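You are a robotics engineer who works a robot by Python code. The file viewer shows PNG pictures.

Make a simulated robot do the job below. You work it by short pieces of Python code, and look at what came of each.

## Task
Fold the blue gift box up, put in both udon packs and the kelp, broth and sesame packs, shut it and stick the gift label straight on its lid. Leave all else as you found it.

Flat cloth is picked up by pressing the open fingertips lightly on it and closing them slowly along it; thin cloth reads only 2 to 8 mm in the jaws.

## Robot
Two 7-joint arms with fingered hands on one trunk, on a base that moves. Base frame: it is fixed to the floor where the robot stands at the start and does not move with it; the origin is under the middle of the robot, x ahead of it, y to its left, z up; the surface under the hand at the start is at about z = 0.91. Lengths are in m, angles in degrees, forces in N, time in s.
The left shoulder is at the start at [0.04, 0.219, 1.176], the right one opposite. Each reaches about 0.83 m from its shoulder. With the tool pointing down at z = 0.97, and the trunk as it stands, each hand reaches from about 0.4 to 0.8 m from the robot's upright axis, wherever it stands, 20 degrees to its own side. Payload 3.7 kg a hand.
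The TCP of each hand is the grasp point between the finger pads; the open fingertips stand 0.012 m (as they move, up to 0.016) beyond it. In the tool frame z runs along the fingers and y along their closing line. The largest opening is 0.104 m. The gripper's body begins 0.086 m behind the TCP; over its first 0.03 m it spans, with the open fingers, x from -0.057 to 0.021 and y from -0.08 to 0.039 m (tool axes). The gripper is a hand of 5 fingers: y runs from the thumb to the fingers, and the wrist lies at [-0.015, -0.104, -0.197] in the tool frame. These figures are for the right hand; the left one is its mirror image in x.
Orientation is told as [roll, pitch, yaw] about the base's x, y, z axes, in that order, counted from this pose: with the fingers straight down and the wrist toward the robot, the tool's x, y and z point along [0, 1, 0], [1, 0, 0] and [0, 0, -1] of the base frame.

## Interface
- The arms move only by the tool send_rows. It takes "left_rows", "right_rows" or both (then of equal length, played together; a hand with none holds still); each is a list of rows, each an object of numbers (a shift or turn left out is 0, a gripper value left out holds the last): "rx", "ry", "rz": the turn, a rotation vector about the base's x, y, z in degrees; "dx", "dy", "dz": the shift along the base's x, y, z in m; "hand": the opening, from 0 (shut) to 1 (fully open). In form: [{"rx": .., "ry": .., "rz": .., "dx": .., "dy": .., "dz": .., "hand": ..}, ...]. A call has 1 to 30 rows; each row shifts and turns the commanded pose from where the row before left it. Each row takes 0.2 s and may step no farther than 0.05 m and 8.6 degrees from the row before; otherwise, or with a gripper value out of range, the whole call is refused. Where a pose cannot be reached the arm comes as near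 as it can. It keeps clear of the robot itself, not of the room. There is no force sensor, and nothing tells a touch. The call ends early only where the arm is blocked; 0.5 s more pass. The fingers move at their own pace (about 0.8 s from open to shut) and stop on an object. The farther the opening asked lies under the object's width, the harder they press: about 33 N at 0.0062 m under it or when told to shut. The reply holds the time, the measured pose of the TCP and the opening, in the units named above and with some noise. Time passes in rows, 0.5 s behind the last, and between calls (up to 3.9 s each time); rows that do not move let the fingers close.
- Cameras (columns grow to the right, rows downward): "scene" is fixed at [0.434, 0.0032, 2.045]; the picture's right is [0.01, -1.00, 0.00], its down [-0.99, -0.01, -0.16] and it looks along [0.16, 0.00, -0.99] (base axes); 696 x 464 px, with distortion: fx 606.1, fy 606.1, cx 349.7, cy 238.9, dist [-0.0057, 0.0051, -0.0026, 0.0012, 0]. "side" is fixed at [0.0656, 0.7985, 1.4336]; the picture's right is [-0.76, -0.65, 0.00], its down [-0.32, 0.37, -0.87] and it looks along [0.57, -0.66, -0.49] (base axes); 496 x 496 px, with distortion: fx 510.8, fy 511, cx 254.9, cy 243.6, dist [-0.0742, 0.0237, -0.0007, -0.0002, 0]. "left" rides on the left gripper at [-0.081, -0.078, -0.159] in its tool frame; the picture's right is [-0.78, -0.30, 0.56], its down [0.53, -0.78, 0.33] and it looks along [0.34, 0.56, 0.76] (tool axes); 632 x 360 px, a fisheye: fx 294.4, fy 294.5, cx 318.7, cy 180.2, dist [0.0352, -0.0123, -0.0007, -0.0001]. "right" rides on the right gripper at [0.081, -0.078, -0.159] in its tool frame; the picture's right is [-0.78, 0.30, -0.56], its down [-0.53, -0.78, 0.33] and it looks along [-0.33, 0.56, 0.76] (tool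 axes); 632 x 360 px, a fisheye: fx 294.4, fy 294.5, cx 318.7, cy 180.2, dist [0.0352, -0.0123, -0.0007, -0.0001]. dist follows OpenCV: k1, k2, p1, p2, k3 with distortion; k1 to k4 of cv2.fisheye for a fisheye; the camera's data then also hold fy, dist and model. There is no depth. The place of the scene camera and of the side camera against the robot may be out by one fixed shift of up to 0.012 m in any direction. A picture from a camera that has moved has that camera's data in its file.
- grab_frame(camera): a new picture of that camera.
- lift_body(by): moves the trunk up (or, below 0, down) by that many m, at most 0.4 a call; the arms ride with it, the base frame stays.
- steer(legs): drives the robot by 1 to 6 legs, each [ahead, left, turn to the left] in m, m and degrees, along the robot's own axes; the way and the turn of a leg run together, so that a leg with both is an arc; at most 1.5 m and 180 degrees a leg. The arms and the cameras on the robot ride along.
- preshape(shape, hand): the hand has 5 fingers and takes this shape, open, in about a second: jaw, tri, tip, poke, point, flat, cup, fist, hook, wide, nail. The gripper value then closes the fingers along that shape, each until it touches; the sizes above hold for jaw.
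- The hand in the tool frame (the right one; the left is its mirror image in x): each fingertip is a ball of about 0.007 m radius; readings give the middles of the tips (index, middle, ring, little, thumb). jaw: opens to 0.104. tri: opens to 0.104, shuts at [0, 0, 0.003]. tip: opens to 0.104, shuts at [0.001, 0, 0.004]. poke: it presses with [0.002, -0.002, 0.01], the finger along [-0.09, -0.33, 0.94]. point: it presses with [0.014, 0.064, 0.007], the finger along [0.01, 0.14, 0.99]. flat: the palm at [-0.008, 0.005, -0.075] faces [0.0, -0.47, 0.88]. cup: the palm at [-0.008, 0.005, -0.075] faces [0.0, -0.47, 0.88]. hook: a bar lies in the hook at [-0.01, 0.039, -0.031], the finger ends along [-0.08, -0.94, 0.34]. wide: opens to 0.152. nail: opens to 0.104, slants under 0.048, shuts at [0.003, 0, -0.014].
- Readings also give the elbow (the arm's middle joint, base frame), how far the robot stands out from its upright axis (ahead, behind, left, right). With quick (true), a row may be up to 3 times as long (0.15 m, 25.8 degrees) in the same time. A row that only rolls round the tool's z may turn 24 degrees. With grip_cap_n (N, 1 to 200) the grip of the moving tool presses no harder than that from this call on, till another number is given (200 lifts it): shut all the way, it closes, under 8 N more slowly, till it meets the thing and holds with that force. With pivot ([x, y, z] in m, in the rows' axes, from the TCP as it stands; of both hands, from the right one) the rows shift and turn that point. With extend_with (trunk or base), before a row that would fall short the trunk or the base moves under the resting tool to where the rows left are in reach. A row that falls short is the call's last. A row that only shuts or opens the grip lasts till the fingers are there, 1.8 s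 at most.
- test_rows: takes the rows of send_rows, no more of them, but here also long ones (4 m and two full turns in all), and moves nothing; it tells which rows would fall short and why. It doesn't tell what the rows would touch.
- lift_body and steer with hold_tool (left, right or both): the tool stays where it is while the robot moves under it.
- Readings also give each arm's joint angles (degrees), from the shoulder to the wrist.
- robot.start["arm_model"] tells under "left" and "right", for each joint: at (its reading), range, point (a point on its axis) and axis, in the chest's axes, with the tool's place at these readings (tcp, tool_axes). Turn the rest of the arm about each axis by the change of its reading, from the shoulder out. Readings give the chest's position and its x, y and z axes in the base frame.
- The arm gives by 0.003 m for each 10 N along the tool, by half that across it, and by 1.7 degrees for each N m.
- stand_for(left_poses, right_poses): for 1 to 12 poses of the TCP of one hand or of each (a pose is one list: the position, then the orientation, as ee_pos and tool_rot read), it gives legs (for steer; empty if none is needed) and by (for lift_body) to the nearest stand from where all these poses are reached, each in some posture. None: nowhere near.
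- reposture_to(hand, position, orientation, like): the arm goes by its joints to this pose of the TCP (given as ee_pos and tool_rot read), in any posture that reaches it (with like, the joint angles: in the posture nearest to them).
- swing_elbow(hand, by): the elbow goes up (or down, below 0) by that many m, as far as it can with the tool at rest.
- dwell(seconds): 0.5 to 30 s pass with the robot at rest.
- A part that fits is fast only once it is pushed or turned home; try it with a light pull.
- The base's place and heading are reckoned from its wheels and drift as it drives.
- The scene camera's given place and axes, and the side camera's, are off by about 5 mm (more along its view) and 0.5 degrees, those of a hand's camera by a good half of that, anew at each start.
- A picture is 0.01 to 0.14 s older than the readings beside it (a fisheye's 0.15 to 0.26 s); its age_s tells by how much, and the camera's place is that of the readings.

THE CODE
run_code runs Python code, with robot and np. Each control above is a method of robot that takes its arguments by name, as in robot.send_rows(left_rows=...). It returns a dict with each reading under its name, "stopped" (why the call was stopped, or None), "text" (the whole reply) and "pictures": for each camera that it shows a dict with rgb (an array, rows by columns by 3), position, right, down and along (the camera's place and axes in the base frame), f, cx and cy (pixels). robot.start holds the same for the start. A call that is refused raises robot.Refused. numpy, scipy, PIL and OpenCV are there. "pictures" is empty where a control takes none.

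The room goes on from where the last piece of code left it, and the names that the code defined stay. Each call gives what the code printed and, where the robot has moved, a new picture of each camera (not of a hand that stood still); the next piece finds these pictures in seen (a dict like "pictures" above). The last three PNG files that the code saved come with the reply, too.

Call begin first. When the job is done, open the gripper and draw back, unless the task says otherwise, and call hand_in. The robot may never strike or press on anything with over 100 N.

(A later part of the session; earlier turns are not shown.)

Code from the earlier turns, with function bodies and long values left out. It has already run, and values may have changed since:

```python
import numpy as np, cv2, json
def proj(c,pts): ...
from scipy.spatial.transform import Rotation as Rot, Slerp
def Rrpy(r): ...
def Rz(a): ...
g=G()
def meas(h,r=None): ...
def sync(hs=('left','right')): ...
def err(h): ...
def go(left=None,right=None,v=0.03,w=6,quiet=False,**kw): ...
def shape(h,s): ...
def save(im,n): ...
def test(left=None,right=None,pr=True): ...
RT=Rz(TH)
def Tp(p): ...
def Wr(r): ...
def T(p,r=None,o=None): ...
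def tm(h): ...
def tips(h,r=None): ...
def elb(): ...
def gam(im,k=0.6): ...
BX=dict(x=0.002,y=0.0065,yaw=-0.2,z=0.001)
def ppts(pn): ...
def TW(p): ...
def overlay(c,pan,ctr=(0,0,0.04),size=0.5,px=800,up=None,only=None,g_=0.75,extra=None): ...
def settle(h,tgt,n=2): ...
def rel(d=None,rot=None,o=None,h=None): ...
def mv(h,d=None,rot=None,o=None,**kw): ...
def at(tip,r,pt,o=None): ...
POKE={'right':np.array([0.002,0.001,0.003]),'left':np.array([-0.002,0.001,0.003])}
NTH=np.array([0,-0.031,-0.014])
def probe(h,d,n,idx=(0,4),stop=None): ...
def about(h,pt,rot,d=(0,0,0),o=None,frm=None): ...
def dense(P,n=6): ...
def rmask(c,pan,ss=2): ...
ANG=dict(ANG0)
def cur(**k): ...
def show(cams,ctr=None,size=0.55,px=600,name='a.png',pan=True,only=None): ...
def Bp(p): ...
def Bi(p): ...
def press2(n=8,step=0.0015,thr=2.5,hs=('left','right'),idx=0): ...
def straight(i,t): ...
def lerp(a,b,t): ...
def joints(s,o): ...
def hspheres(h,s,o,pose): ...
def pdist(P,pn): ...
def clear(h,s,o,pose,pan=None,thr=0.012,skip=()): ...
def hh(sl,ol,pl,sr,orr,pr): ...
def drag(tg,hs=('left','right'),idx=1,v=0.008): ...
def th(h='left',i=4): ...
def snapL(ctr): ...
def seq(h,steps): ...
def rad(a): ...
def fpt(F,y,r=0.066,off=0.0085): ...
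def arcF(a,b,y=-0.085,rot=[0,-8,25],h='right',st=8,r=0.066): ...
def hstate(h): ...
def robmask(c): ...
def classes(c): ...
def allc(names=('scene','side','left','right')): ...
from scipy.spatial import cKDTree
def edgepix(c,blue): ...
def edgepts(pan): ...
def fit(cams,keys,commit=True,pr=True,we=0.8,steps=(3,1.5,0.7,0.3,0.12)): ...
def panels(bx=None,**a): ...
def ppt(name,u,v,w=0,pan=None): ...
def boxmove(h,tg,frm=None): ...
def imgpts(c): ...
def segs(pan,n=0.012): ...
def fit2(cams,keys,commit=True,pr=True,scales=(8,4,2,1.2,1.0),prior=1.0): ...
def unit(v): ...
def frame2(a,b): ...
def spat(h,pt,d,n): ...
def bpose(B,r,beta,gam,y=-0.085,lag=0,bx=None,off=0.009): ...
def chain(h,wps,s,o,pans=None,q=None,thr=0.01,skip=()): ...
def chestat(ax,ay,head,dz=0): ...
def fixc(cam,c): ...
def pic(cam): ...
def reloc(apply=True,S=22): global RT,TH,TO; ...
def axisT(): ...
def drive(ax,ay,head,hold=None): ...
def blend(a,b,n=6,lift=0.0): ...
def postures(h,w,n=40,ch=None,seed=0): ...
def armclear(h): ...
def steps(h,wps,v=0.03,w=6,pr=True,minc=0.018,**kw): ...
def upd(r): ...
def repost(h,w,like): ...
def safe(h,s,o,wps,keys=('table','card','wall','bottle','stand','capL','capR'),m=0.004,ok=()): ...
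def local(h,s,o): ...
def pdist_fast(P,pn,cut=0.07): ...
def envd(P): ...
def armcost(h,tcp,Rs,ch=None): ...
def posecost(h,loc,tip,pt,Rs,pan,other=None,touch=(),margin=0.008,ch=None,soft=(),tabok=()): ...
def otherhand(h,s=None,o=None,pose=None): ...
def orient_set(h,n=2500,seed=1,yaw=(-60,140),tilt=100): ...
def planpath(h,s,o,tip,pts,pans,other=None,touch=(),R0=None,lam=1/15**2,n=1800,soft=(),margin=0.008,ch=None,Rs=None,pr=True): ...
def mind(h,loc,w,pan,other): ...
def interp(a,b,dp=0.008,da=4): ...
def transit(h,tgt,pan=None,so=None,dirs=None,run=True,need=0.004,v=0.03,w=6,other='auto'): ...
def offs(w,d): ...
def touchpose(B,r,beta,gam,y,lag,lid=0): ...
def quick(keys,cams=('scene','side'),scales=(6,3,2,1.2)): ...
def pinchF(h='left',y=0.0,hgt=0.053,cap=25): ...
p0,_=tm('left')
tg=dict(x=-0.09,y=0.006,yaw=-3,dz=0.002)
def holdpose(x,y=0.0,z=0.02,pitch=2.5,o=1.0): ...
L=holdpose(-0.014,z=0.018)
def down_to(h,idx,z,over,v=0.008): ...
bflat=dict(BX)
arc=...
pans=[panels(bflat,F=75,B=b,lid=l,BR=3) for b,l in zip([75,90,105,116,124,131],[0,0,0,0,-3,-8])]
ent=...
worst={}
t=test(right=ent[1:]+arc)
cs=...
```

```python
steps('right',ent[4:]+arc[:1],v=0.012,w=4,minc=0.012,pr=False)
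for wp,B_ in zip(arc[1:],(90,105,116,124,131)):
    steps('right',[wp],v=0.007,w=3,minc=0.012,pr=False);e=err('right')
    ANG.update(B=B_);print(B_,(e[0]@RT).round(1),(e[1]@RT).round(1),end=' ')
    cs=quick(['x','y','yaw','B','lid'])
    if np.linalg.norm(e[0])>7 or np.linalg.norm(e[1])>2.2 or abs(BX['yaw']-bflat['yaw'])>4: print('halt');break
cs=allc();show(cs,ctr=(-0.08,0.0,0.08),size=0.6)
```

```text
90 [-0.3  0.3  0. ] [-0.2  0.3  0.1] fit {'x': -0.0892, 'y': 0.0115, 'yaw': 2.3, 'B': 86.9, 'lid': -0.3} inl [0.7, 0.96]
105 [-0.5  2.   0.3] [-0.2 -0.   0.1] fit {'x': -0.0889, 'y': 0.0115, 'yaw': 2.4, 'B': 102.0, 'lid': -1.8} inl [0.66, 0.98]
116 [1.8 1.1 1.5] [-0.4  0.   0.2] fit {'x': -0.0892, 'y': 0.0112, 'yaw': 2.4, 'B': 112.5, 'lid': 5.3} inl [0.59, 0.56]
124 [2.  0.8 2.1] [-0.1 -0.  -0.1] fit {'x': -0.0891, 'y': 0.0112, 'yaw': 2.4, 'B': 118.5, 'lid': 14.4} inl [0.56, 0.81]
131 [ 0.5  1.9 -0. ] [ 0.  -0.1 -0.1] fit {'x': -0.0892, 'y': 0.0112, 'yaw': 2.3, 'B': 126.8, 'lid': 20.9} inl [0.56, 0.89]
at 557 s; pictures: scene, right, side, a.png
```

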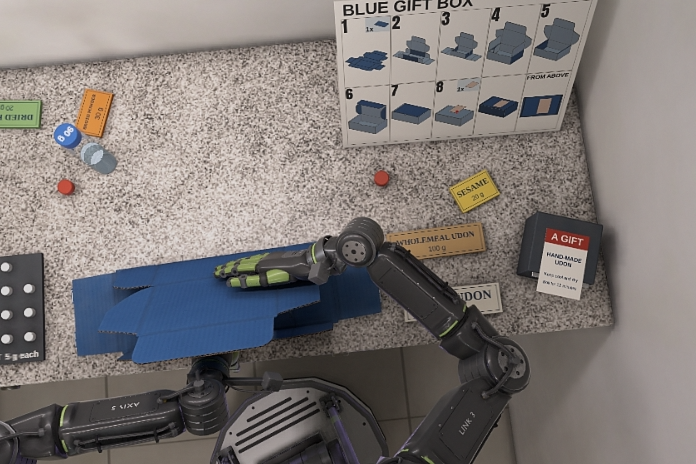

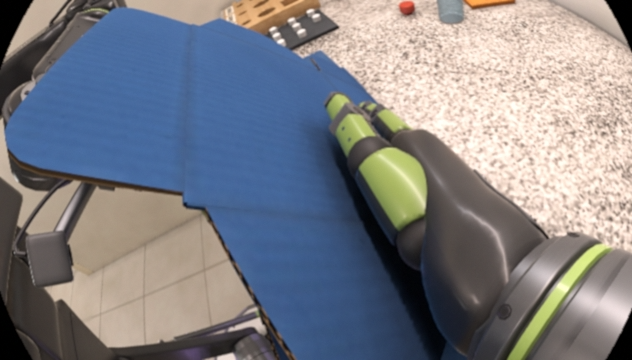

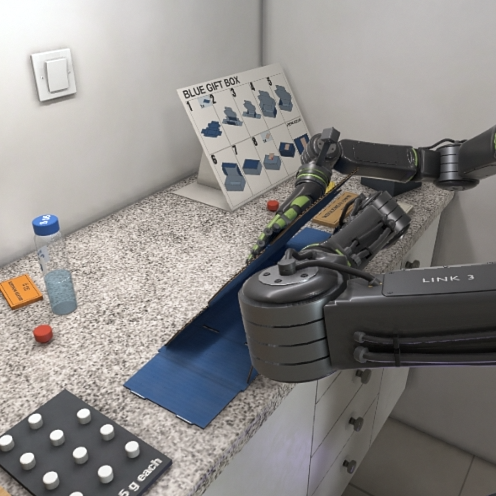

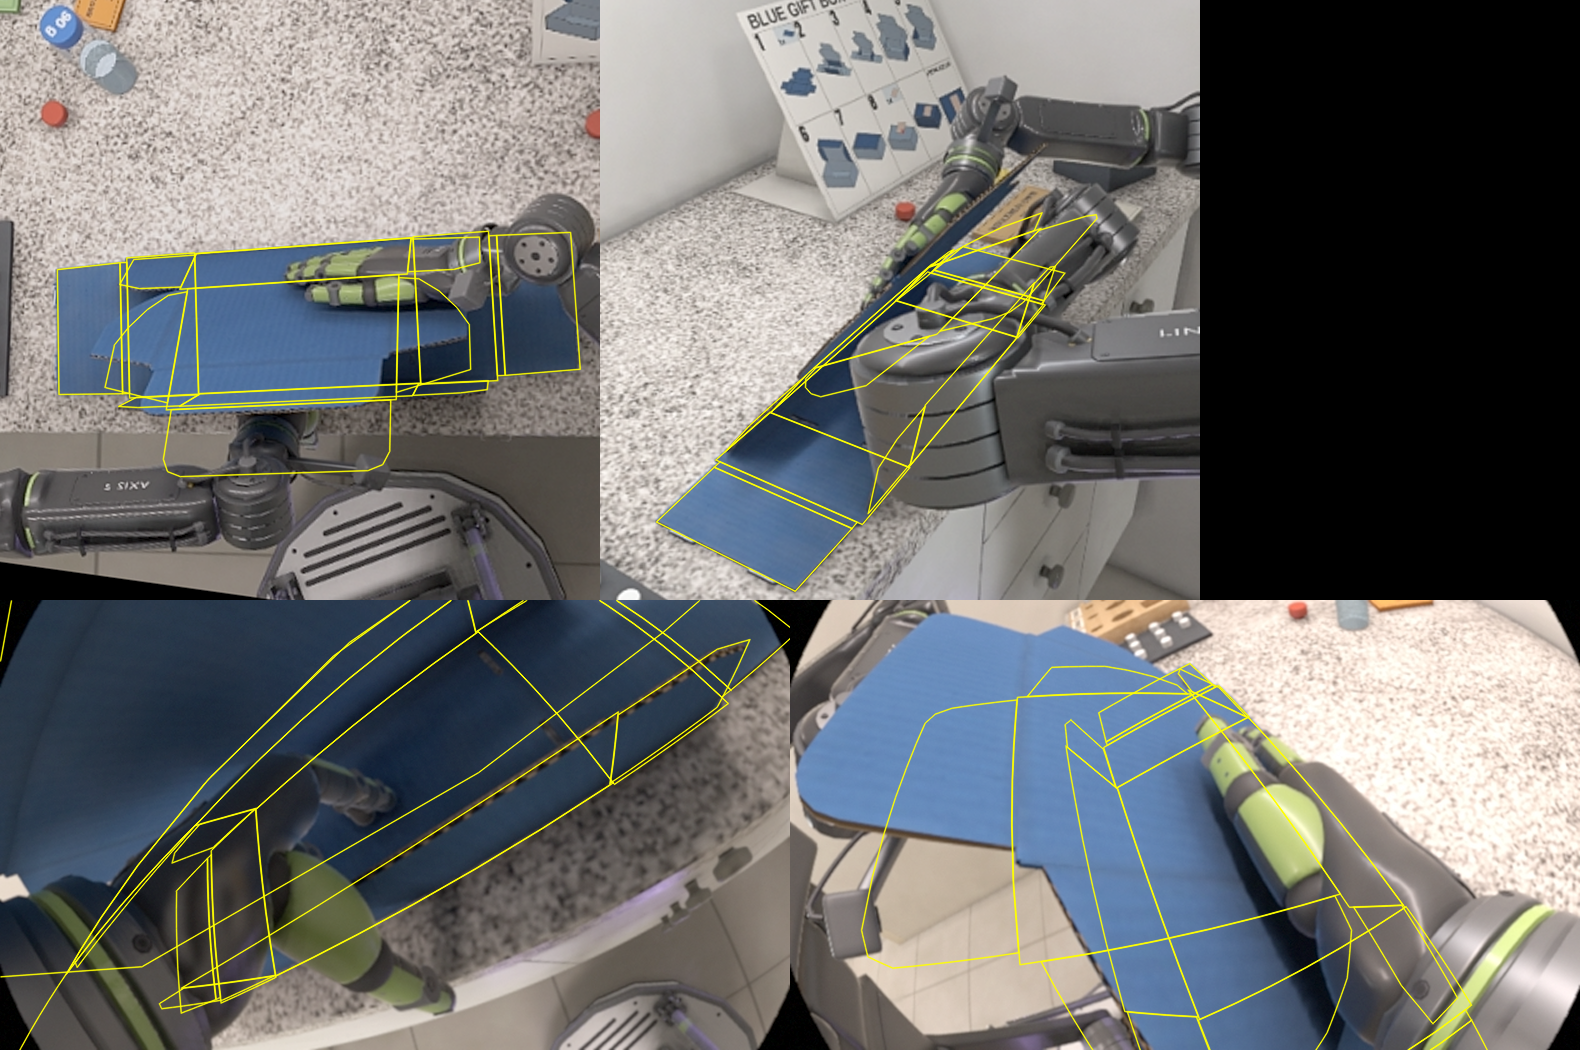

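```python
steps('right',[arc[3],arc[2],arc[1],arc[0]],v=0.01,w=4,minc=0.012,pr=False)
ANG.update(B=87,lid=0);cs=quick(['x','y','yaw','B','lid'],('scene','side','left'))
upd(robot.dwell(seconds=15));cs=quick(['B','lid'],('scene','side','left'));print(clear('right','flat',1,meas('right'),cur()))
```

```text
fit {'x': -0.0903, 'y': 0.0111, 'yaw': 2.0, 'B': 104.9, 'lid': -35.6} inl [0.47, 0.6, 0.32]
fit {'B': 119.0, 'lid': -50.0} inl [0.62, 0.44, 0.32]
{}
at 587 s; pictures: scene, right, side
```

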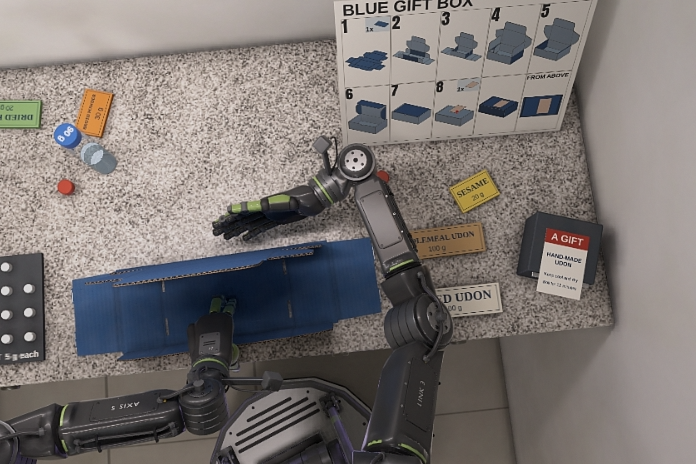

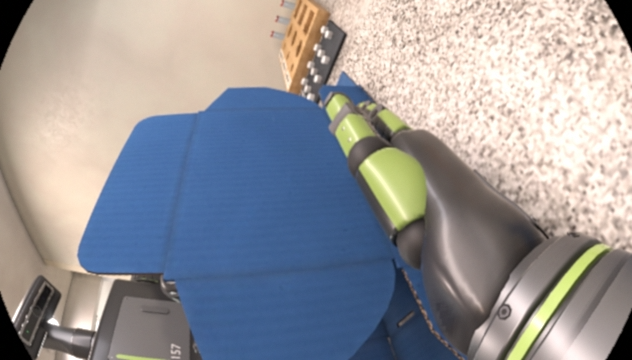

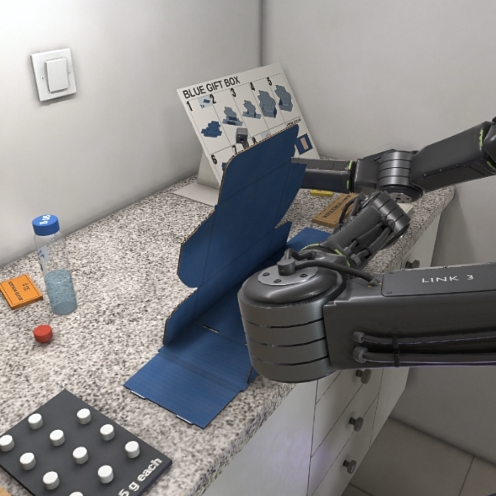

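```python
import itertools
def gridfit(cams,grid,pr=True):
    cl=[classes(c) for c in cams];pts=[imgpts(c) for c in cams];best=[]
    for vals in itertools.product(*grid.values()):
        b=dict(BX);a=dict(ANG)
        for k,v in zip(grid,vals):(b if k in BX else a)[k]=float(v)
        pan=panels(b,**a);A,B=segs(pan,0.003);E=TW(A);e=0
        for c,(blue,bg),px in zip(cams,cl,pts):
            m=rmask(c,pan,1);e+=((1-m[blue]).sum()+m[bg].sum())*(0.3 if c['model']=='fisheye' else 1)
            if len(px): e+=np.minimum(cKDTree(proj(c,E)).query(px)[0],8).sum()*(0.5 if c['model']=='fisheye' else 1)
        best.append((e,vals))
    best.sort(key=lambda t:t[0])
    for k,v in zip(grid,best[0][1]):(BX if k in BX else ANG)[k]=float(v)
    if pr: print('grid',list(grid),[(round(e),tuple(float(x) for x in v)) for e,v in best[:3]])
cs=allc();gridfit(cs,dict(B=range(85,120,4),lid=range(-24,13,4)))
fit2(cs,['x','y','yaw','B','lid','tuck','F'],scales=(2,1.2,1))
show(cs,ctr=(-0.08,0.0,0.1),size=0.6)
```

```text
grid ['B', 'lid'] [(10373, (109.0, -8.0)), (10383, (101.0, 4.0)), (10424, (105.0, -4.0))]
fit {'x': -0.0901, 'y': 0.0111, 'yaw': 2.0, 'B': 102.2, 'lid': 2.3, 'tuck': -1.0, 'F': 79.0} inl [0.71, 0.83, 0.4, 0.32]
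at 591 s; pictures: a.png
```

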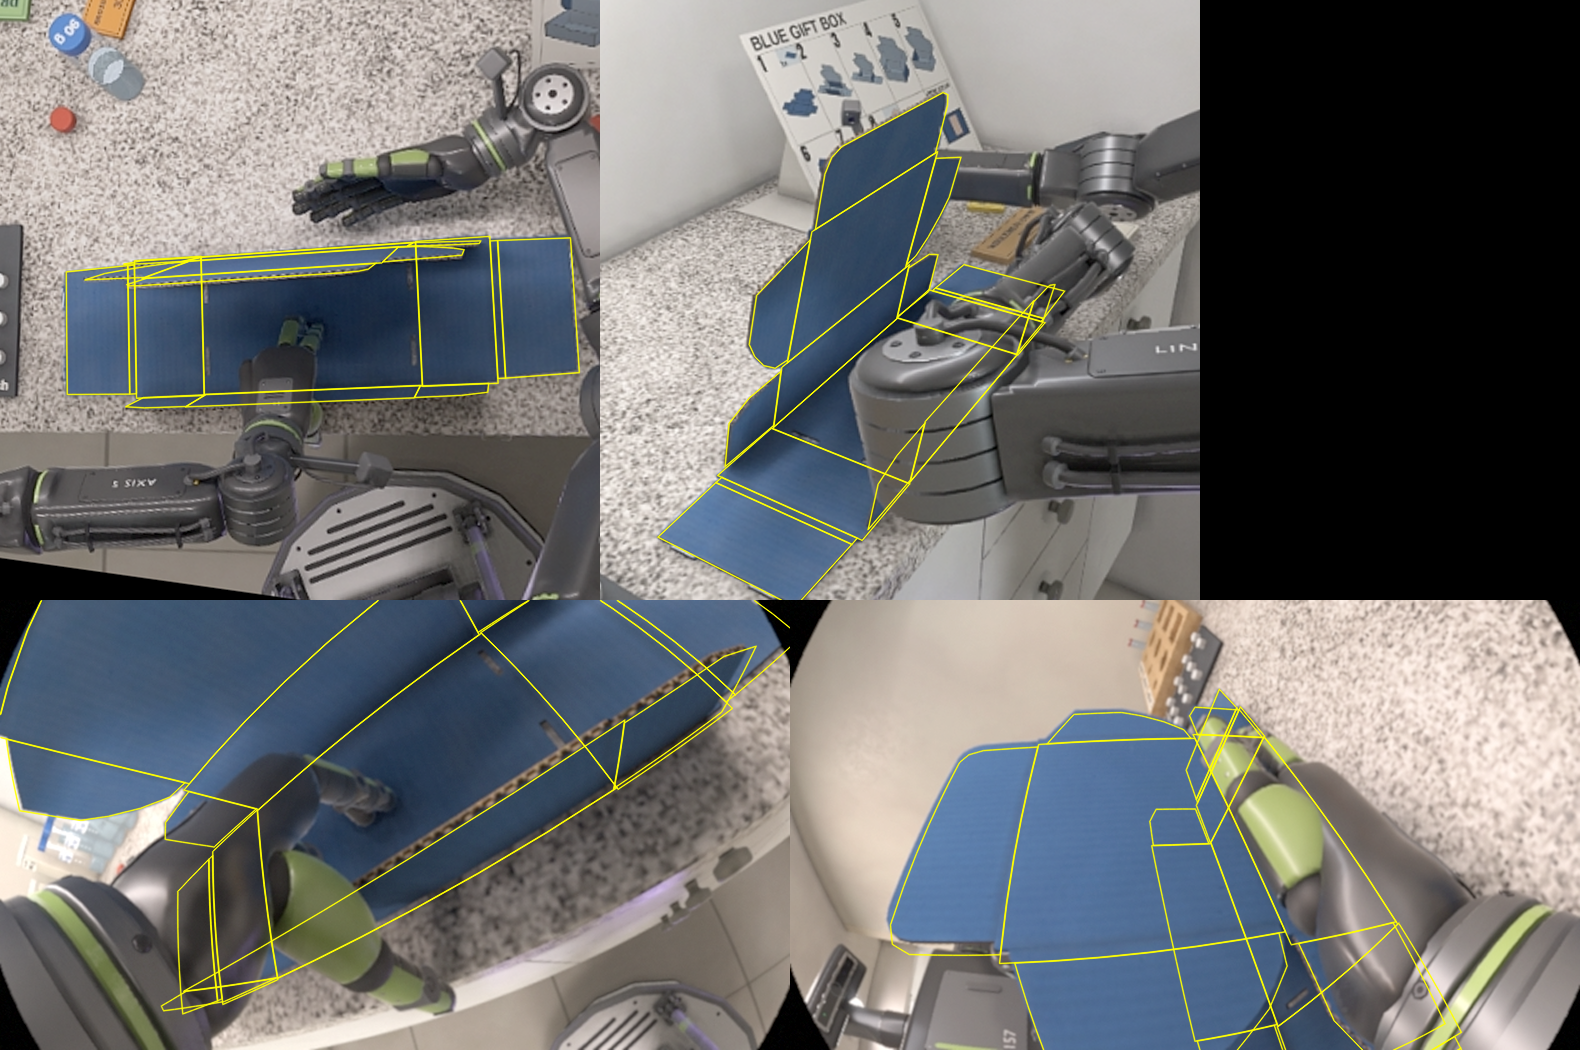

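```python
ws=[bpose(75,.085,8,16,y=-.12,bx=bflat,off=.03),bpose(80,.10,-5,16,y=-.24,bx=bflat,off=.03)]
safe('right','flat',1,ws);t=test(right=ws)
steps('right',ws,pr=False,minc=0.012);shape('right','poke')
Bs=[112,102,90,78,68,60]
cf=[dict(B=b,lid=2-(102-min(b,102))*0.3) for b in Bs]
pts=[ppt('lid',0.05,-0.085,0.0085,cur(**c)) for c in cf]
wpl=planpath('right','poke',1,POKE['right'],pts,[cur()]+[cur(**c) for c in cf[1:]],otherhand('left'),touch=('lid',),R0=Rrpy([0,-30,50]))
transit('right',wpl[0],so=('poke',1))
go(right=wpl[1:5],v=0.01,quiet=True);ANG.update(cf[4]);cs=quick(['B','lid'],('scene','side'))
go(right=wpl[3::-1],v=0.01,quiet=True);upd(robot.dwell(seconds=5))
cs=allc(('scene','side','left'));gridfit(cs,dict(B=range(75,108,4),lid=range(-16,9,4)));fit2(cs,['B','lid'],scales=(2,1.2,1))
```

```text
every row is in reach
right fingertips at the last pose, as now bent (base frame): [[0.671, 0.021, 1.029], [0.669, 0.026, 1.005], [0.666, 0.01, 0.987], [0.661, -0.02, 0.974], [0.671, -0.012, 1.072]]
[-61. -48.  93.] c0.0 {}
[-59. -46.  91.] c0.0 {'lid': 'idx3:0'}
[-54. -45.  84.] c0.0 {'lid': 'idx3:0'}
[-49. -43.  80.] c0.0 {'lid': 'idx3:0'}
[-48. -39.  77.] c0.0 {'lid': 'idx3:0'}
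[-48. -39.  77.] c0.0 {'lid': 'idx3:0'}
transit right (0, 0, 0) (0, -0.06, 0) arm [0.056 0.311] [ -22.   15.   13.  132.   92.  -27. -101.]
fit {'B': 66.6, 'lid': -0.4} inl [0.7, 0.85]
grid ['B', 'lid'] [(10008, (75.0, 0.0)), (10270, (79.0, -8.0)), (11008, (75.0, -4.0))]
fit {'B': 72.7, 'lid': 2.2} inl [0.65, 0.86, 0.4]
at 630 s; pictures: scene, right, side
```

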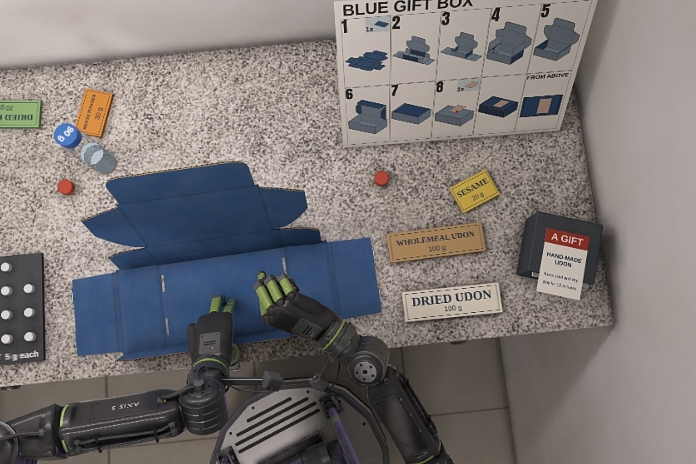

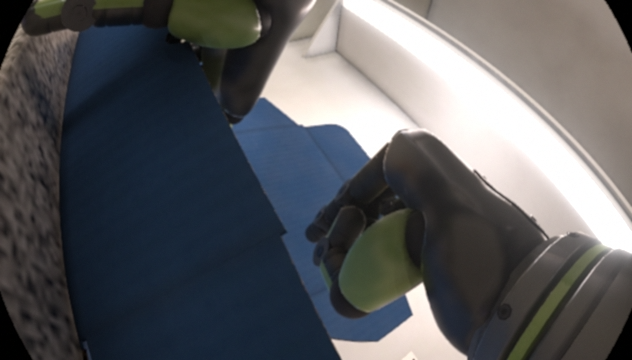

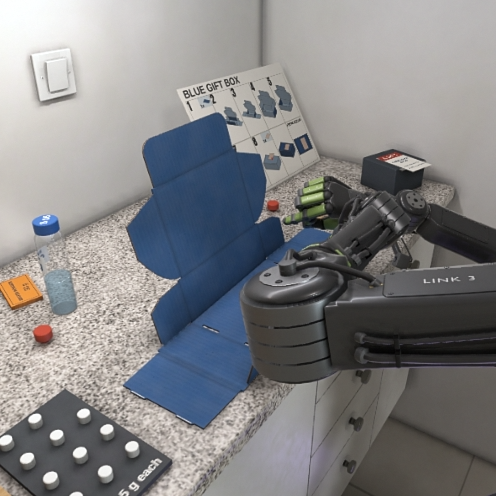

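```python
def orient_set(h,n=2500,seed=1,yaw=(-60,140),tilt=100,camz=-0.3):
    sg=1 if h=='right' else -1;Rs=Rot.random(n*20,random_state=seed).as_matrix()
    ax=Rs@np.array([0,.6,.8]);hd=np.degrees(np.arctan2(ax[:,1],ax[:,0]))*sg
    ok=(ax[:,2]<0.15)&(((hd>yaw[0])&(hd<yaw[1]))|(ax[:,2]<-.9))&(Rs[:,2,2]<np.cos(rad(180-tilt)))&((Rs[:,:,0]*sg)[:,2]>camz)
    return Rs[ok][:n]
ANG.update(lid=1,tuck=0)
Bs=[69,73,80,87]
pts=[ppt('tuck',0.02,-0.088,-0.0085,cur(B=b)) for b in Bs]
wpl=planpath('right','poke',1,POKE['right'],pts,[cur()]+[cur(B=b) for b in Bs[1:]],otherhand('left'),touch=('tuck',),R0=Rrpy([20,-30,70]))
pre=offs(wpl[0],[0,-0.06,0.01]);print(clear('right','poke',1,pre,cur()))
go(right=[offs(g.cmd['right'],[-0.0,-0.08,0.05])],quiet=True)
transit('right',pre,so=('poke',1))
go(right=wpl,v=0.01,quiet=True);ANG['B']=86;cs=quick(['B','lid','tuck'],('scene','side','left'),scales=(3,2,1.2))
go(right=[wpl[1],wpl[0],pre],v=0.012,quiet=True);cs=quick(['B','lid','tuck'],('scene','side','left'),scales=(3,2,1.2))
```

```text
[ 44. -29.  58.] c0.0 {}
[ 44. -29.  58.] c0.0 {'tuck': 'idx3:0 idx2:3'}
[ 44. -29.  58.] c0.0 {'tuck': 'idx3:0'}
[ 44. -29.  58.] c0.0 {'tuck': 'idx3:0'}
{}
transit right (0, 0, 0) (0, 0, 0) arm [0.165 0.286] [ 63.  48. -26.  50. 124. -90. -33.]
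fit {'B': 89.3, 'lid': -1.4, 'tuck': 6.1} inl [0.62, 0.75, 0.47]
fit {'B': 88.1, 'lid': 1.0, 'tuck': 2.8} inl [0.63, 0.73, 0.46]
at 655 s; pictures: scene, right, side
```

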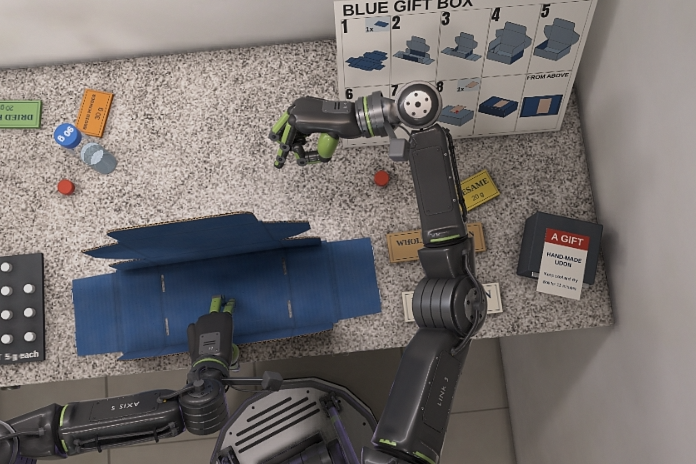

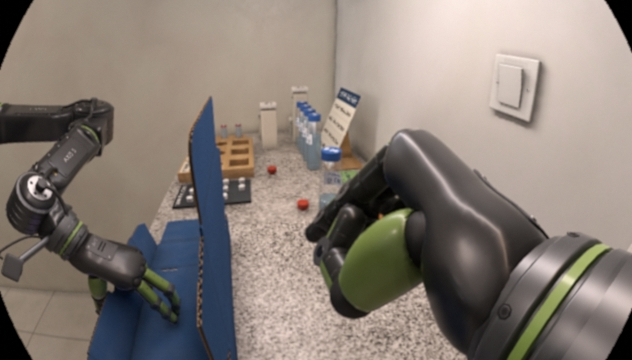

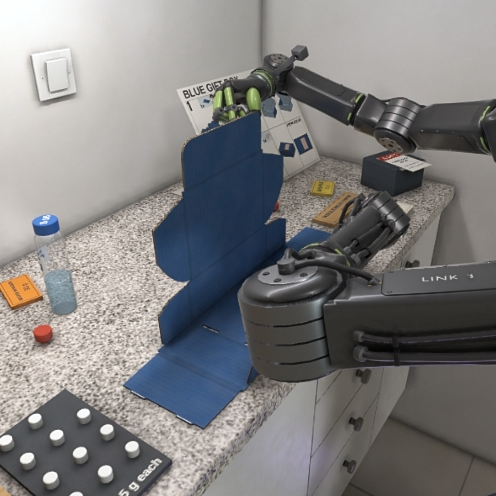

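```python
ANG.update(tuck=1,BR=3,DR=3)
def earpt(nm,e,u=0.052,hgt=0.035,**k):
    s={'FL':-1,'FR':1,'BL':1,'BR':-1}[nm];a=dict(k);a[nm]=e
    return ppt(nm,u,-s*hgt,-0.0085,cur(**a))
def planear(h,nm,emax=118,R0=None):
    e0=ANG[nm];es=[e0-14,e0+2,25,50,72,92,106,emax]
    pts=[earpt(nm,e) for e in es]
    return es,planpath(h,'poke',1,POKE[h],pts,[cur()]+[cur(**{nm:e}) for e in es[1:]],otherhand('left' if h=='right' else 'right'),touch=(nm,),R0=R0)
es,wb=planear('right','BR',R0=Rrpy([0,-30,80]))
test(right=[offs(g.cmd['right'],[-0.03,-0.1,0]),offs(wb[0],[0,-0.07,0.03])]+wb)
```

```text
[ 34. -42.  56.] c0.0 {}
[ 35. -42.  54.] c0.0 {'BR': 'idx3:0 idx2:3'}
[ 32. -44.  52.] c0.0 {'BR': 'idx3:0 idx2:5'}
[ 30. -45.  51.] c0.0 {'BR': 'idx3:0'}
[ 27. -47.  51.] c0.0 {'BR': 'idx3:0'}
[ 26. -48.  51.] c0.0 {'BR': 'idx3:0'}
[ 26. -49.  48.] c0.0 {'BR': 'idx3:0'}
[ 26. -49.  48.] c0.0 {'BR': 'idx3:0'}
every row is in reach
right fingertips at the last pose, as now bent (base frame): [[0.552, 0.148, 0.948], [0.559, 0.102, 0.97], [0.572, 0.09, 0.968], [0.582, 0.08, 0.967], [0.545, 0.111, 0.972]]
at 657 s; pictures: scene, side
```

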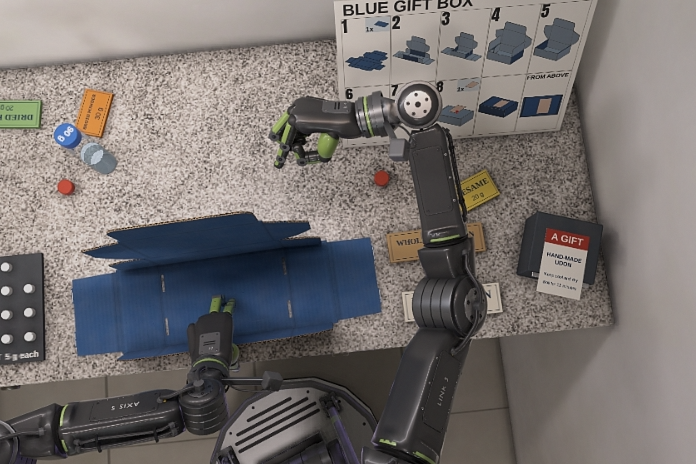

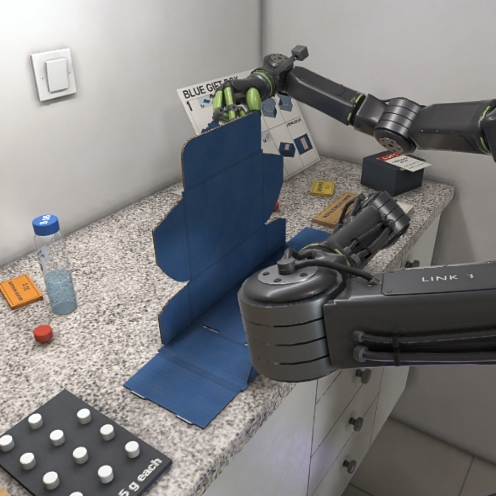

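```python
pre=offs(wb[0],[0,-0.05,0.01])
transit('right',pre,so=('poke',1))
steps('right',wb[:3],v=0.01,pr=False,minc=0.012);go(right=wb[3:],v=0.008);print(armclear('right'))
go(right=[wb[6],wb[5],wb[4],offs(wb[4],[0,-0.03,0.02])],v=0.01,quiet=True)
cs=allc();gridfit(cs,dict(BR=range(60,120,5)));fit2(cs,['x','y','yaw','B','BR','F'],scales=(2,1.2,1))
show(cs,ctr=(-0.08,-0.03,0.05),size=0.45)
```

```text
transit right (0, 0, 0) (0, 0, 0) arm [0.038 0.211] [ 14.  54.  -6.  65. 139. -77. -70.]
right pos [0.5546 0.1433 0.9485] rot [26.0, -48.7, 54.4] err mm [-1.1  1.4  0.4] [-0.3  0.5  0.1] w 0.0
(np.float64(0.019), np.float64(0.203))
grid ['BR'] [(19345, (85.0,)), (19432, (80.0,)), (19723, (75.0,))]
fit {'x': -0.0888, 'y': 0.0124, 'yaw': 2.3, 'B': 85.5, 'BR': 83.0, 'F': 77.9} inl [0.73, 0.77, 0.41, 0.52]
at 680 s; pictures: scene, right, side, a.png
```

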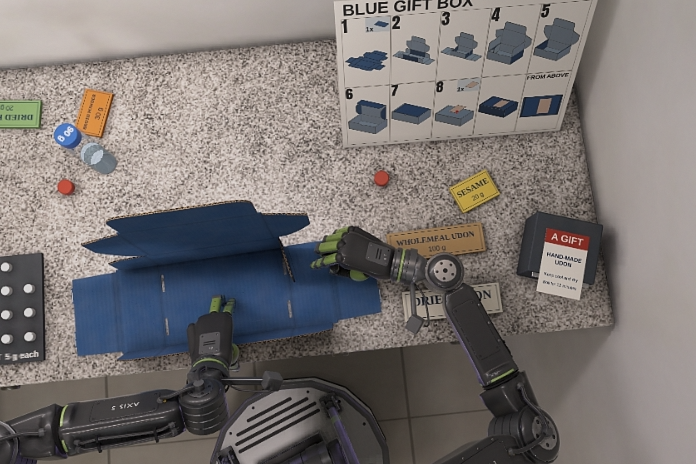

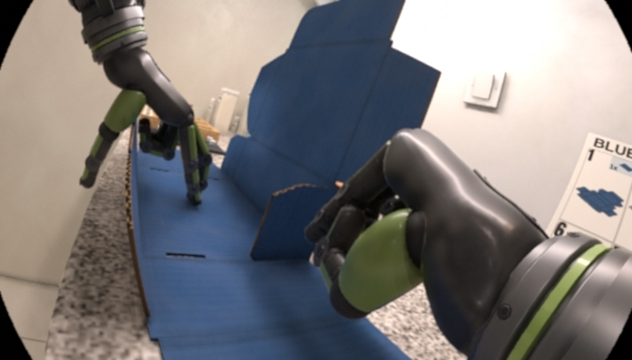

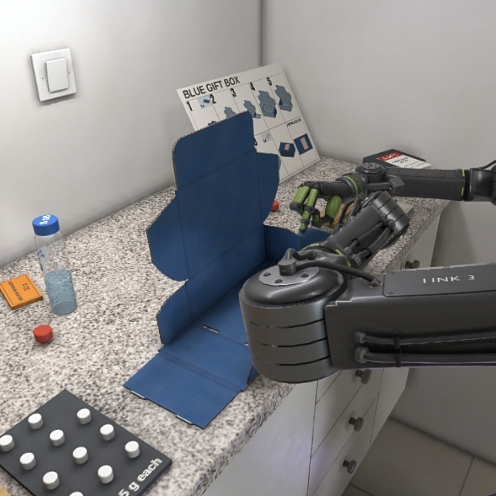

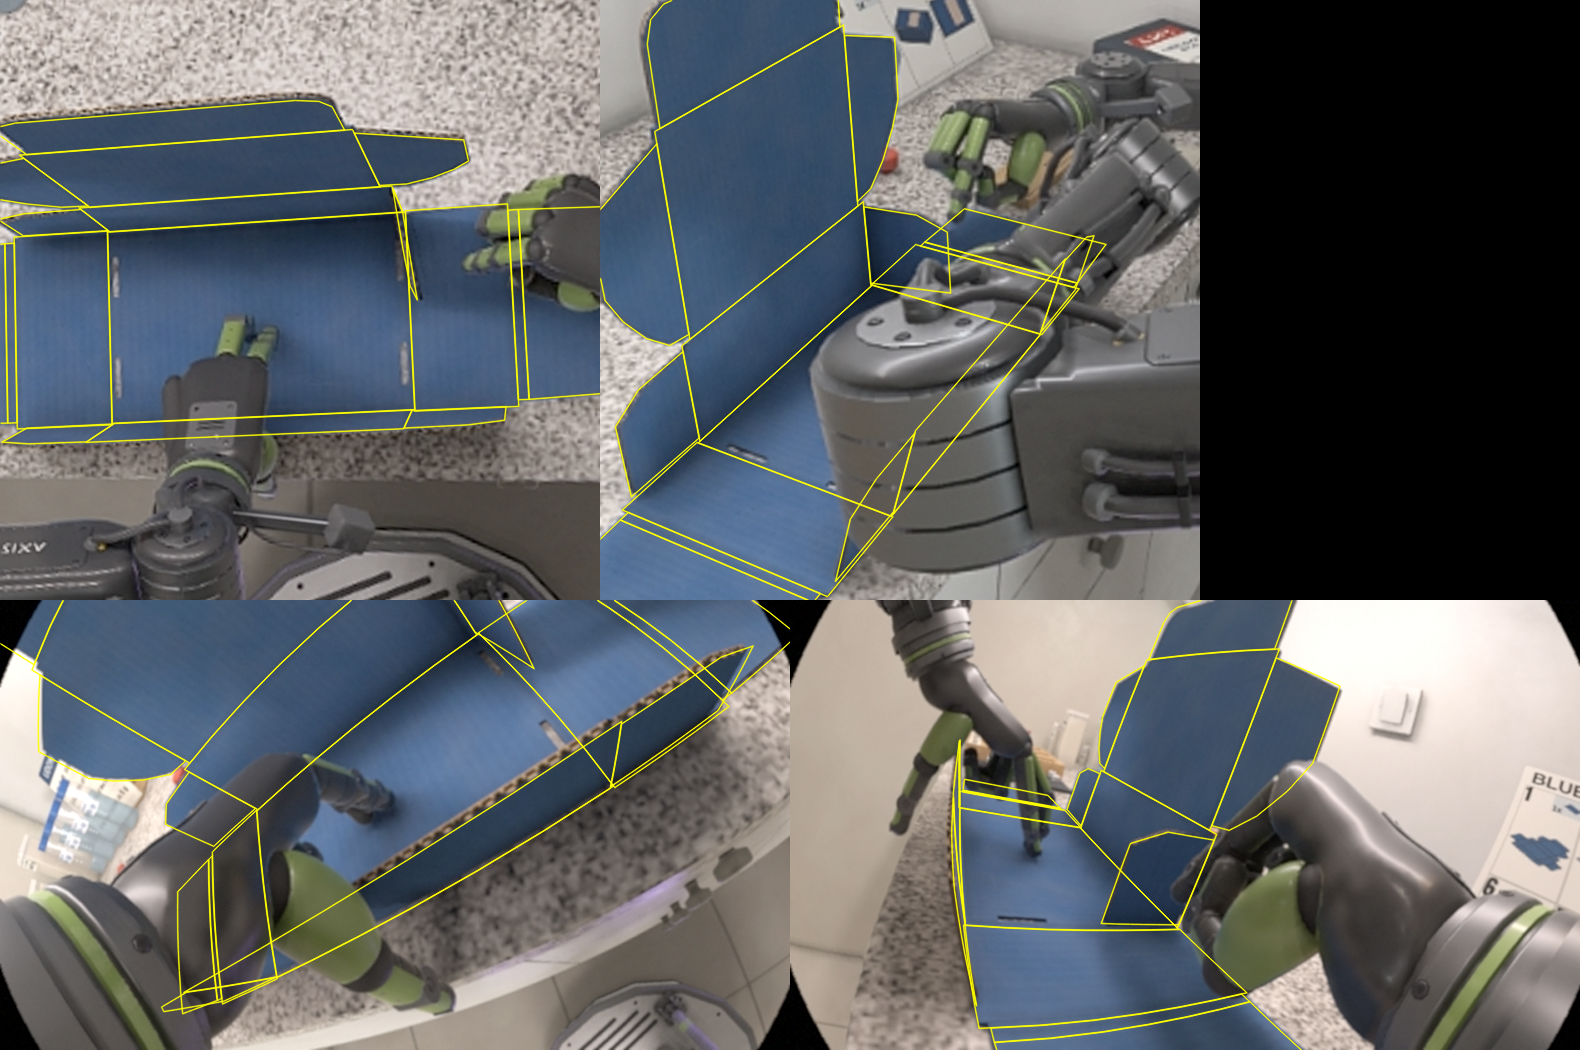

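```python
_ac0=armcost
def armcost(h,tcp,Rs,ch=None):
    c,E,Wc=_ac0(h,tcp,Rs,ch);return c+(np.maximum(.17-Wc[:,2],0)/.04)**2,E,Wc
def elbowup(h,z=0.2):
    d=z-elb()[h][2]
    if d>0.02: upd(robot.swing_elbow(hand=h,by=float(d)));sync([h]);print('elbow',h,elb()[h].round(2),np.round(g.last[h+'_joint angles']))
go(right=rel([0,-0.02,0.05],h='right'),quiet=True);elbowup('right',0.17)
es,wf=planear('right','FR',emax=121,R0=Rrpy([0,-15,60]))
```

```text
elbow right [-0.37 -0.49  0.17] [-25.  60.  19. 102. 151. -49. -73.]
[-31. -30.  99.] c0.8 {}
[-38. -32.  96.] c2.1 {'FR': 'idx3:0'}
[-30. -39.  87.] c2.8 {'FR': 'idx3:0 mid2:5'}
[-17. -40.  76.] c1.8 {'FR': 'idx3:0 idx2:4'}
[ -6. -36.  69.] c0.5 {'FR': 'idx3:0 idx2:3'}
[  4. -33.  63.] c0.2 {'FR': 'idx3:0 idx2:3'}
[  6. -31.  61.] c0.1 {'FR': 'idx3:0 idx2:3'}
[  7. -29.  60.] c0.0 {'FR': 'idx3:0 idx2:3'}
at 685 s; pictures: scene, right, side
```

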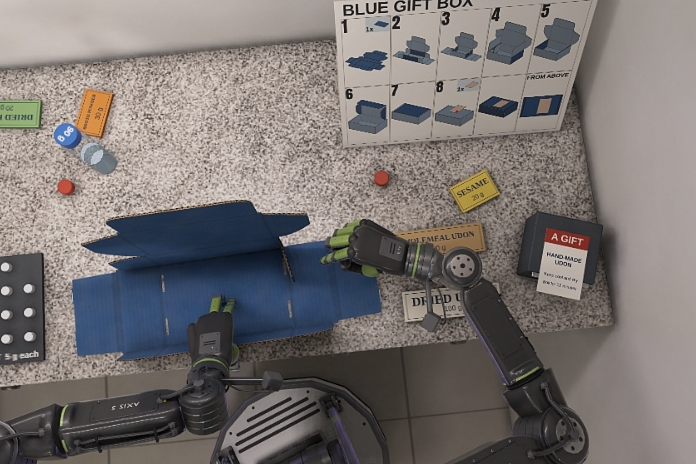

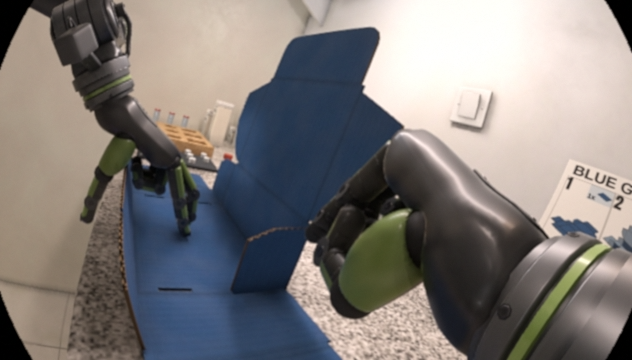

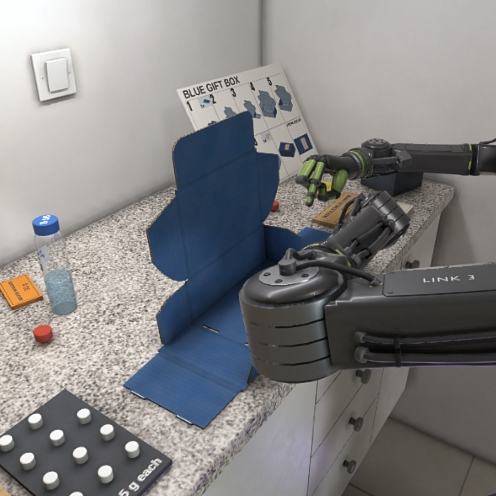

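```python
pre=offs(wf[0],[-0.005,-0.05,0.01])
transit('right',pre,so=('poke',1))
t=test(right=wf)
if 'every row' in t:
    steps('right',wf,v=0.009,w=4,pr=False,minc=0.012)
    go(right=[wf[6],wf[5],wf[4],offs(wf[4],[0,-0.03,0.03])],v=0.01,quiet=True)
    cs=allc();gridfit(cs,dict(FR=range(60,120,5)));fit2(cs,['x','y','yaw','B','BR','FR','F'],scales=(2,1.2,1))
```

```text
transit right (0, 0, 0) (0, 0, 0) arm [0.095 0.183] [ -50.   33.   43.  127.  120.  -61. -104.]
every row is in reach
right fingertips at the last pose, as now bent (base frame): [[0.49, 0.139, 0.956], [0.496, 0.107, 0.996], [0.509, 0.096, 0.999], [0.519, 0.087, 1.003], [0.482, 0.115, 0.992]]
grid ['FR'] [(10658, (85.0,)), (10747, (80.0,)), (10773, (90.0,))]
fit {'x': -0.0889, 'y': 0.012, 'yaw': 2.2, 'B': 85.4, 'BR': 82.9, 'FR': 84.0, 'F': 78.5} inl [0.74, 0.77, 0.39, 0.53]
at 711 s; pictures: scene, right, side
```

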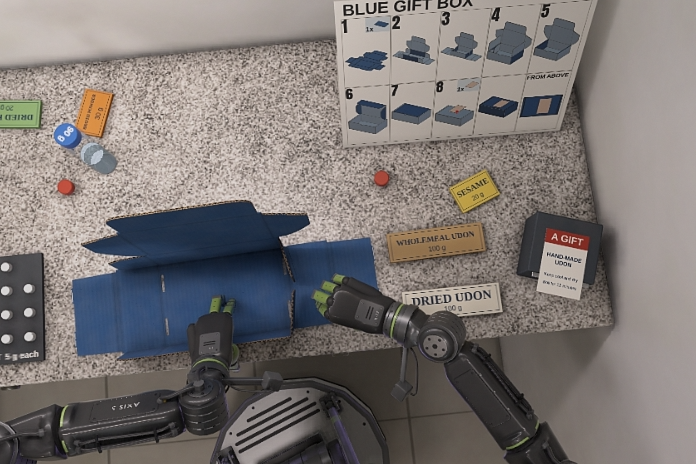

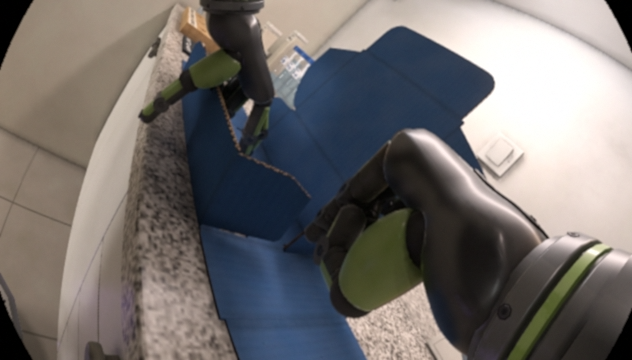

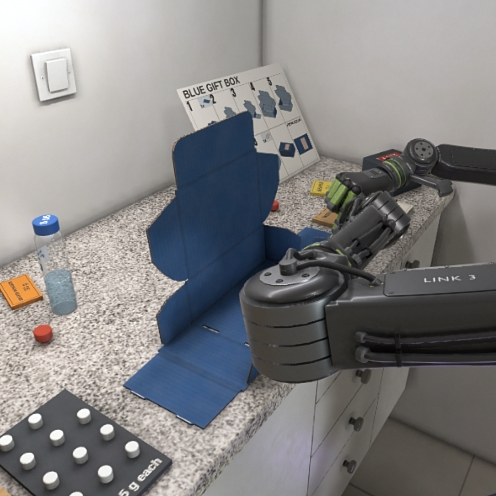

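```python
go(right=rel([0.0,-0.05,0.05],h='right'),quiet=True);shape('right','nail');mv('right',o=0.45,quiet=True)
p0,_=tm('left')
go(left=[T([p0[0],p0[1],0.022],[0,1,2]),T([p0[0],p0[1],0.06],[0,0,2])],v=0.006,quiet=True);sync(['left'])
cs=allc();gridfit(cs,dict(F=range(76,100,3)));fit2(cs,['x','y','yaw','F','FR'],scales=(2,1.2,1))
L=pinchF();go(left=[(L[0],L[1],0.6),(L[0],L[1],0.3)],v=0.01,quiet=True);settle('left',L)
go(left=(None,None,0.0),grip_cap_n=25,quiet=True);upd(robot.dwell(seconds=0.5))
def tiltpose(h,a,frm):
    ax=Rz(BX['yaw'])@[0,1,0];return about(h,Bp([0.077,0,0]),ax*a,frm=frm)
L0=g.cmd['left'];BX0=dict(BX)
go(left=[tiltpose('left',a,L0) for a in(5,10,15,19)],v=0.008,w=3)
BX.update(pitch=19,z=0.026,x=BX0['x']+0.004)
cs=allc();fit2(cs,['x','y','z','pitch','roll','yaw','F','B','R','L'],scales=(5,3,2,1.2,1));print(ppts(cur()['Ri']))
```

```text
grid ['F'] [(11068, (79.0,)), (11312, (82.0,)), (11581, (76.0,))]
fit {'x': -0.0885, 'y': 0.012, 'yaw': 2.3, 'F': 77.4, 'FR': 84.6} inl [0.69, 0.77, 0.45, 0.35]
left pos [0.4496 0.2326 1.0153] rot [-0.1, 7.0, 9.1] err mm [-0.3 -0.7  1.1] [-0.2 -0.4  0.1] w 0.0002
fit {'x': -0.0849, 'y': 0.0118, 'z': 0.027, 'pitch': 20.6, 'roll': 0.3, 'yaw': 2.8, 'F': 76.1, 'B': 83.2, 'R': 0.3, 'L': -0.1} inl [0.74, 0.84, 0.59, 0.71]
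[[-0.1433 -0.1988  0.0523]
 [-0.1373 -0.2736  0.0515]
 [-0.0055 -0.2672  0.0018]
 [-0.0068 -0.1921  0.0008]]
at 732 s; pictures: scene, right, left, side
```

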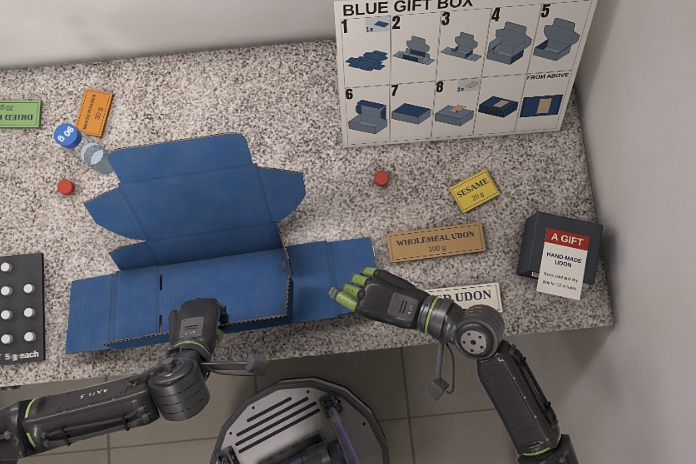

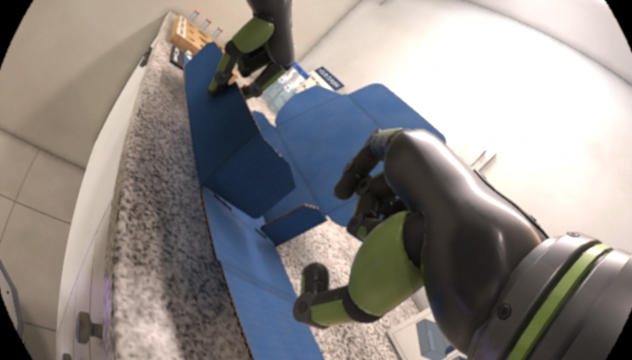

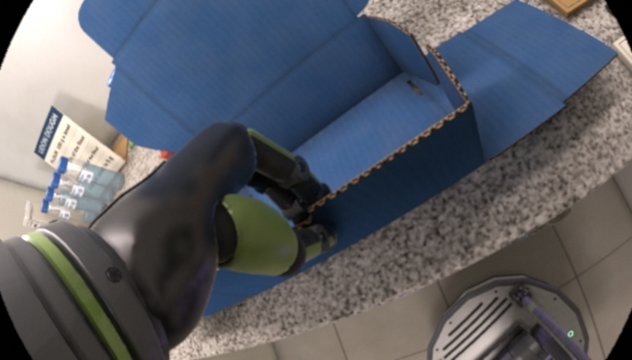

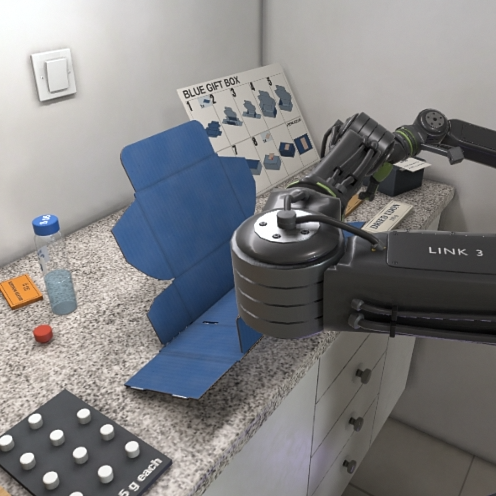

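```python
def sidepose(sd,L,r=0.150,xb=-0.02,pitch=-22,bx=None,off=0.0087):
    bx=bx or BX;sg=1 if sd=='L' else -1
    s=r*np.cos(rad(L))+off*np.sin(rad(L));z=0.001+r*np.sin(rad(L))-off*np.cos(rad(L))
    p=Rz(bx['yaw'])@[xb,sg*(.1205+s),z]+[bx['x'],bx['y'],0]
    return at(NTH,[0,pitch,-sg*90+bx['yaw']],p)
w0=sidepose('R',12.5,bx=BX0,xb=-0.025);pre=offs(w0,[0,-0.032,0]);print(Tp(w0[0]+w0[1]@NTH))
for w in(pre,w0): print(clear('right','nail',.45,w,cur()))
transit('right',pre,so=('nail',.45),dirs=[(0,0,.04),(0,-.02,.06)])
go(right=w0,v=0.008);a=gam(pic('right')['rgb'])
go(left=[tiltpose('left',a_,L0) for a_ in(13,7,0)],v=0.008,w=3,quiet=True)
BX.update(BX0);ANG['R']=12
mv('left',[0,0,-0.003],quiet=True)
go(left=about('left',Bp([-0.077,0,0]),Rz(BX['yaw'])@[0,15,0]),v=0.004,w=3)
ANG['F']=90;cs=allc();fit2(cs,['x','y','yaw','F','B','R','Ri'],scales=(5,3,2,1.2,1));save(a,'a.png')
```

```text
[-0.1025 -0.2576  0.025 ]
{'Ri': 'idx3:1 mid2:9 mid3:9'}
{'R': 'idx3:6 idx2:11', 'Rs': 'idx3:2 idx2:12', 'Ri': 'th2:-1 idx3:1 th3:4'}
transit right (0, 0, 0) (0, 0, 0.04) arm [0.114 0.13 ] [-34.  70.  24.  99. 131. -69. -87.]
right pos [0.5247 0.0073 0.9342] rot [0.0, -22.0, 98.7] err mm [0.4 0.4 0.6] [-0.   0.  -0.2] w 0.0476
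left pos [0.4381 0.2324 0.9629] rot [-0.1, 2.9, 8.8] err mm [1.  1.1 1.5] [-0.2 -0.5 -0.2] w 0.0002
fit {'x': -0.0906, 'y': 0.0133, 'yaw': 3.2, 'F': 93.1, 'B': 80.2, 'R': 12.1, 'Ri': 4.5} inl [0.73, 0.85, 0.33, 0.41]
at 743 s; pictures: scene, right, left, side, a.png
```

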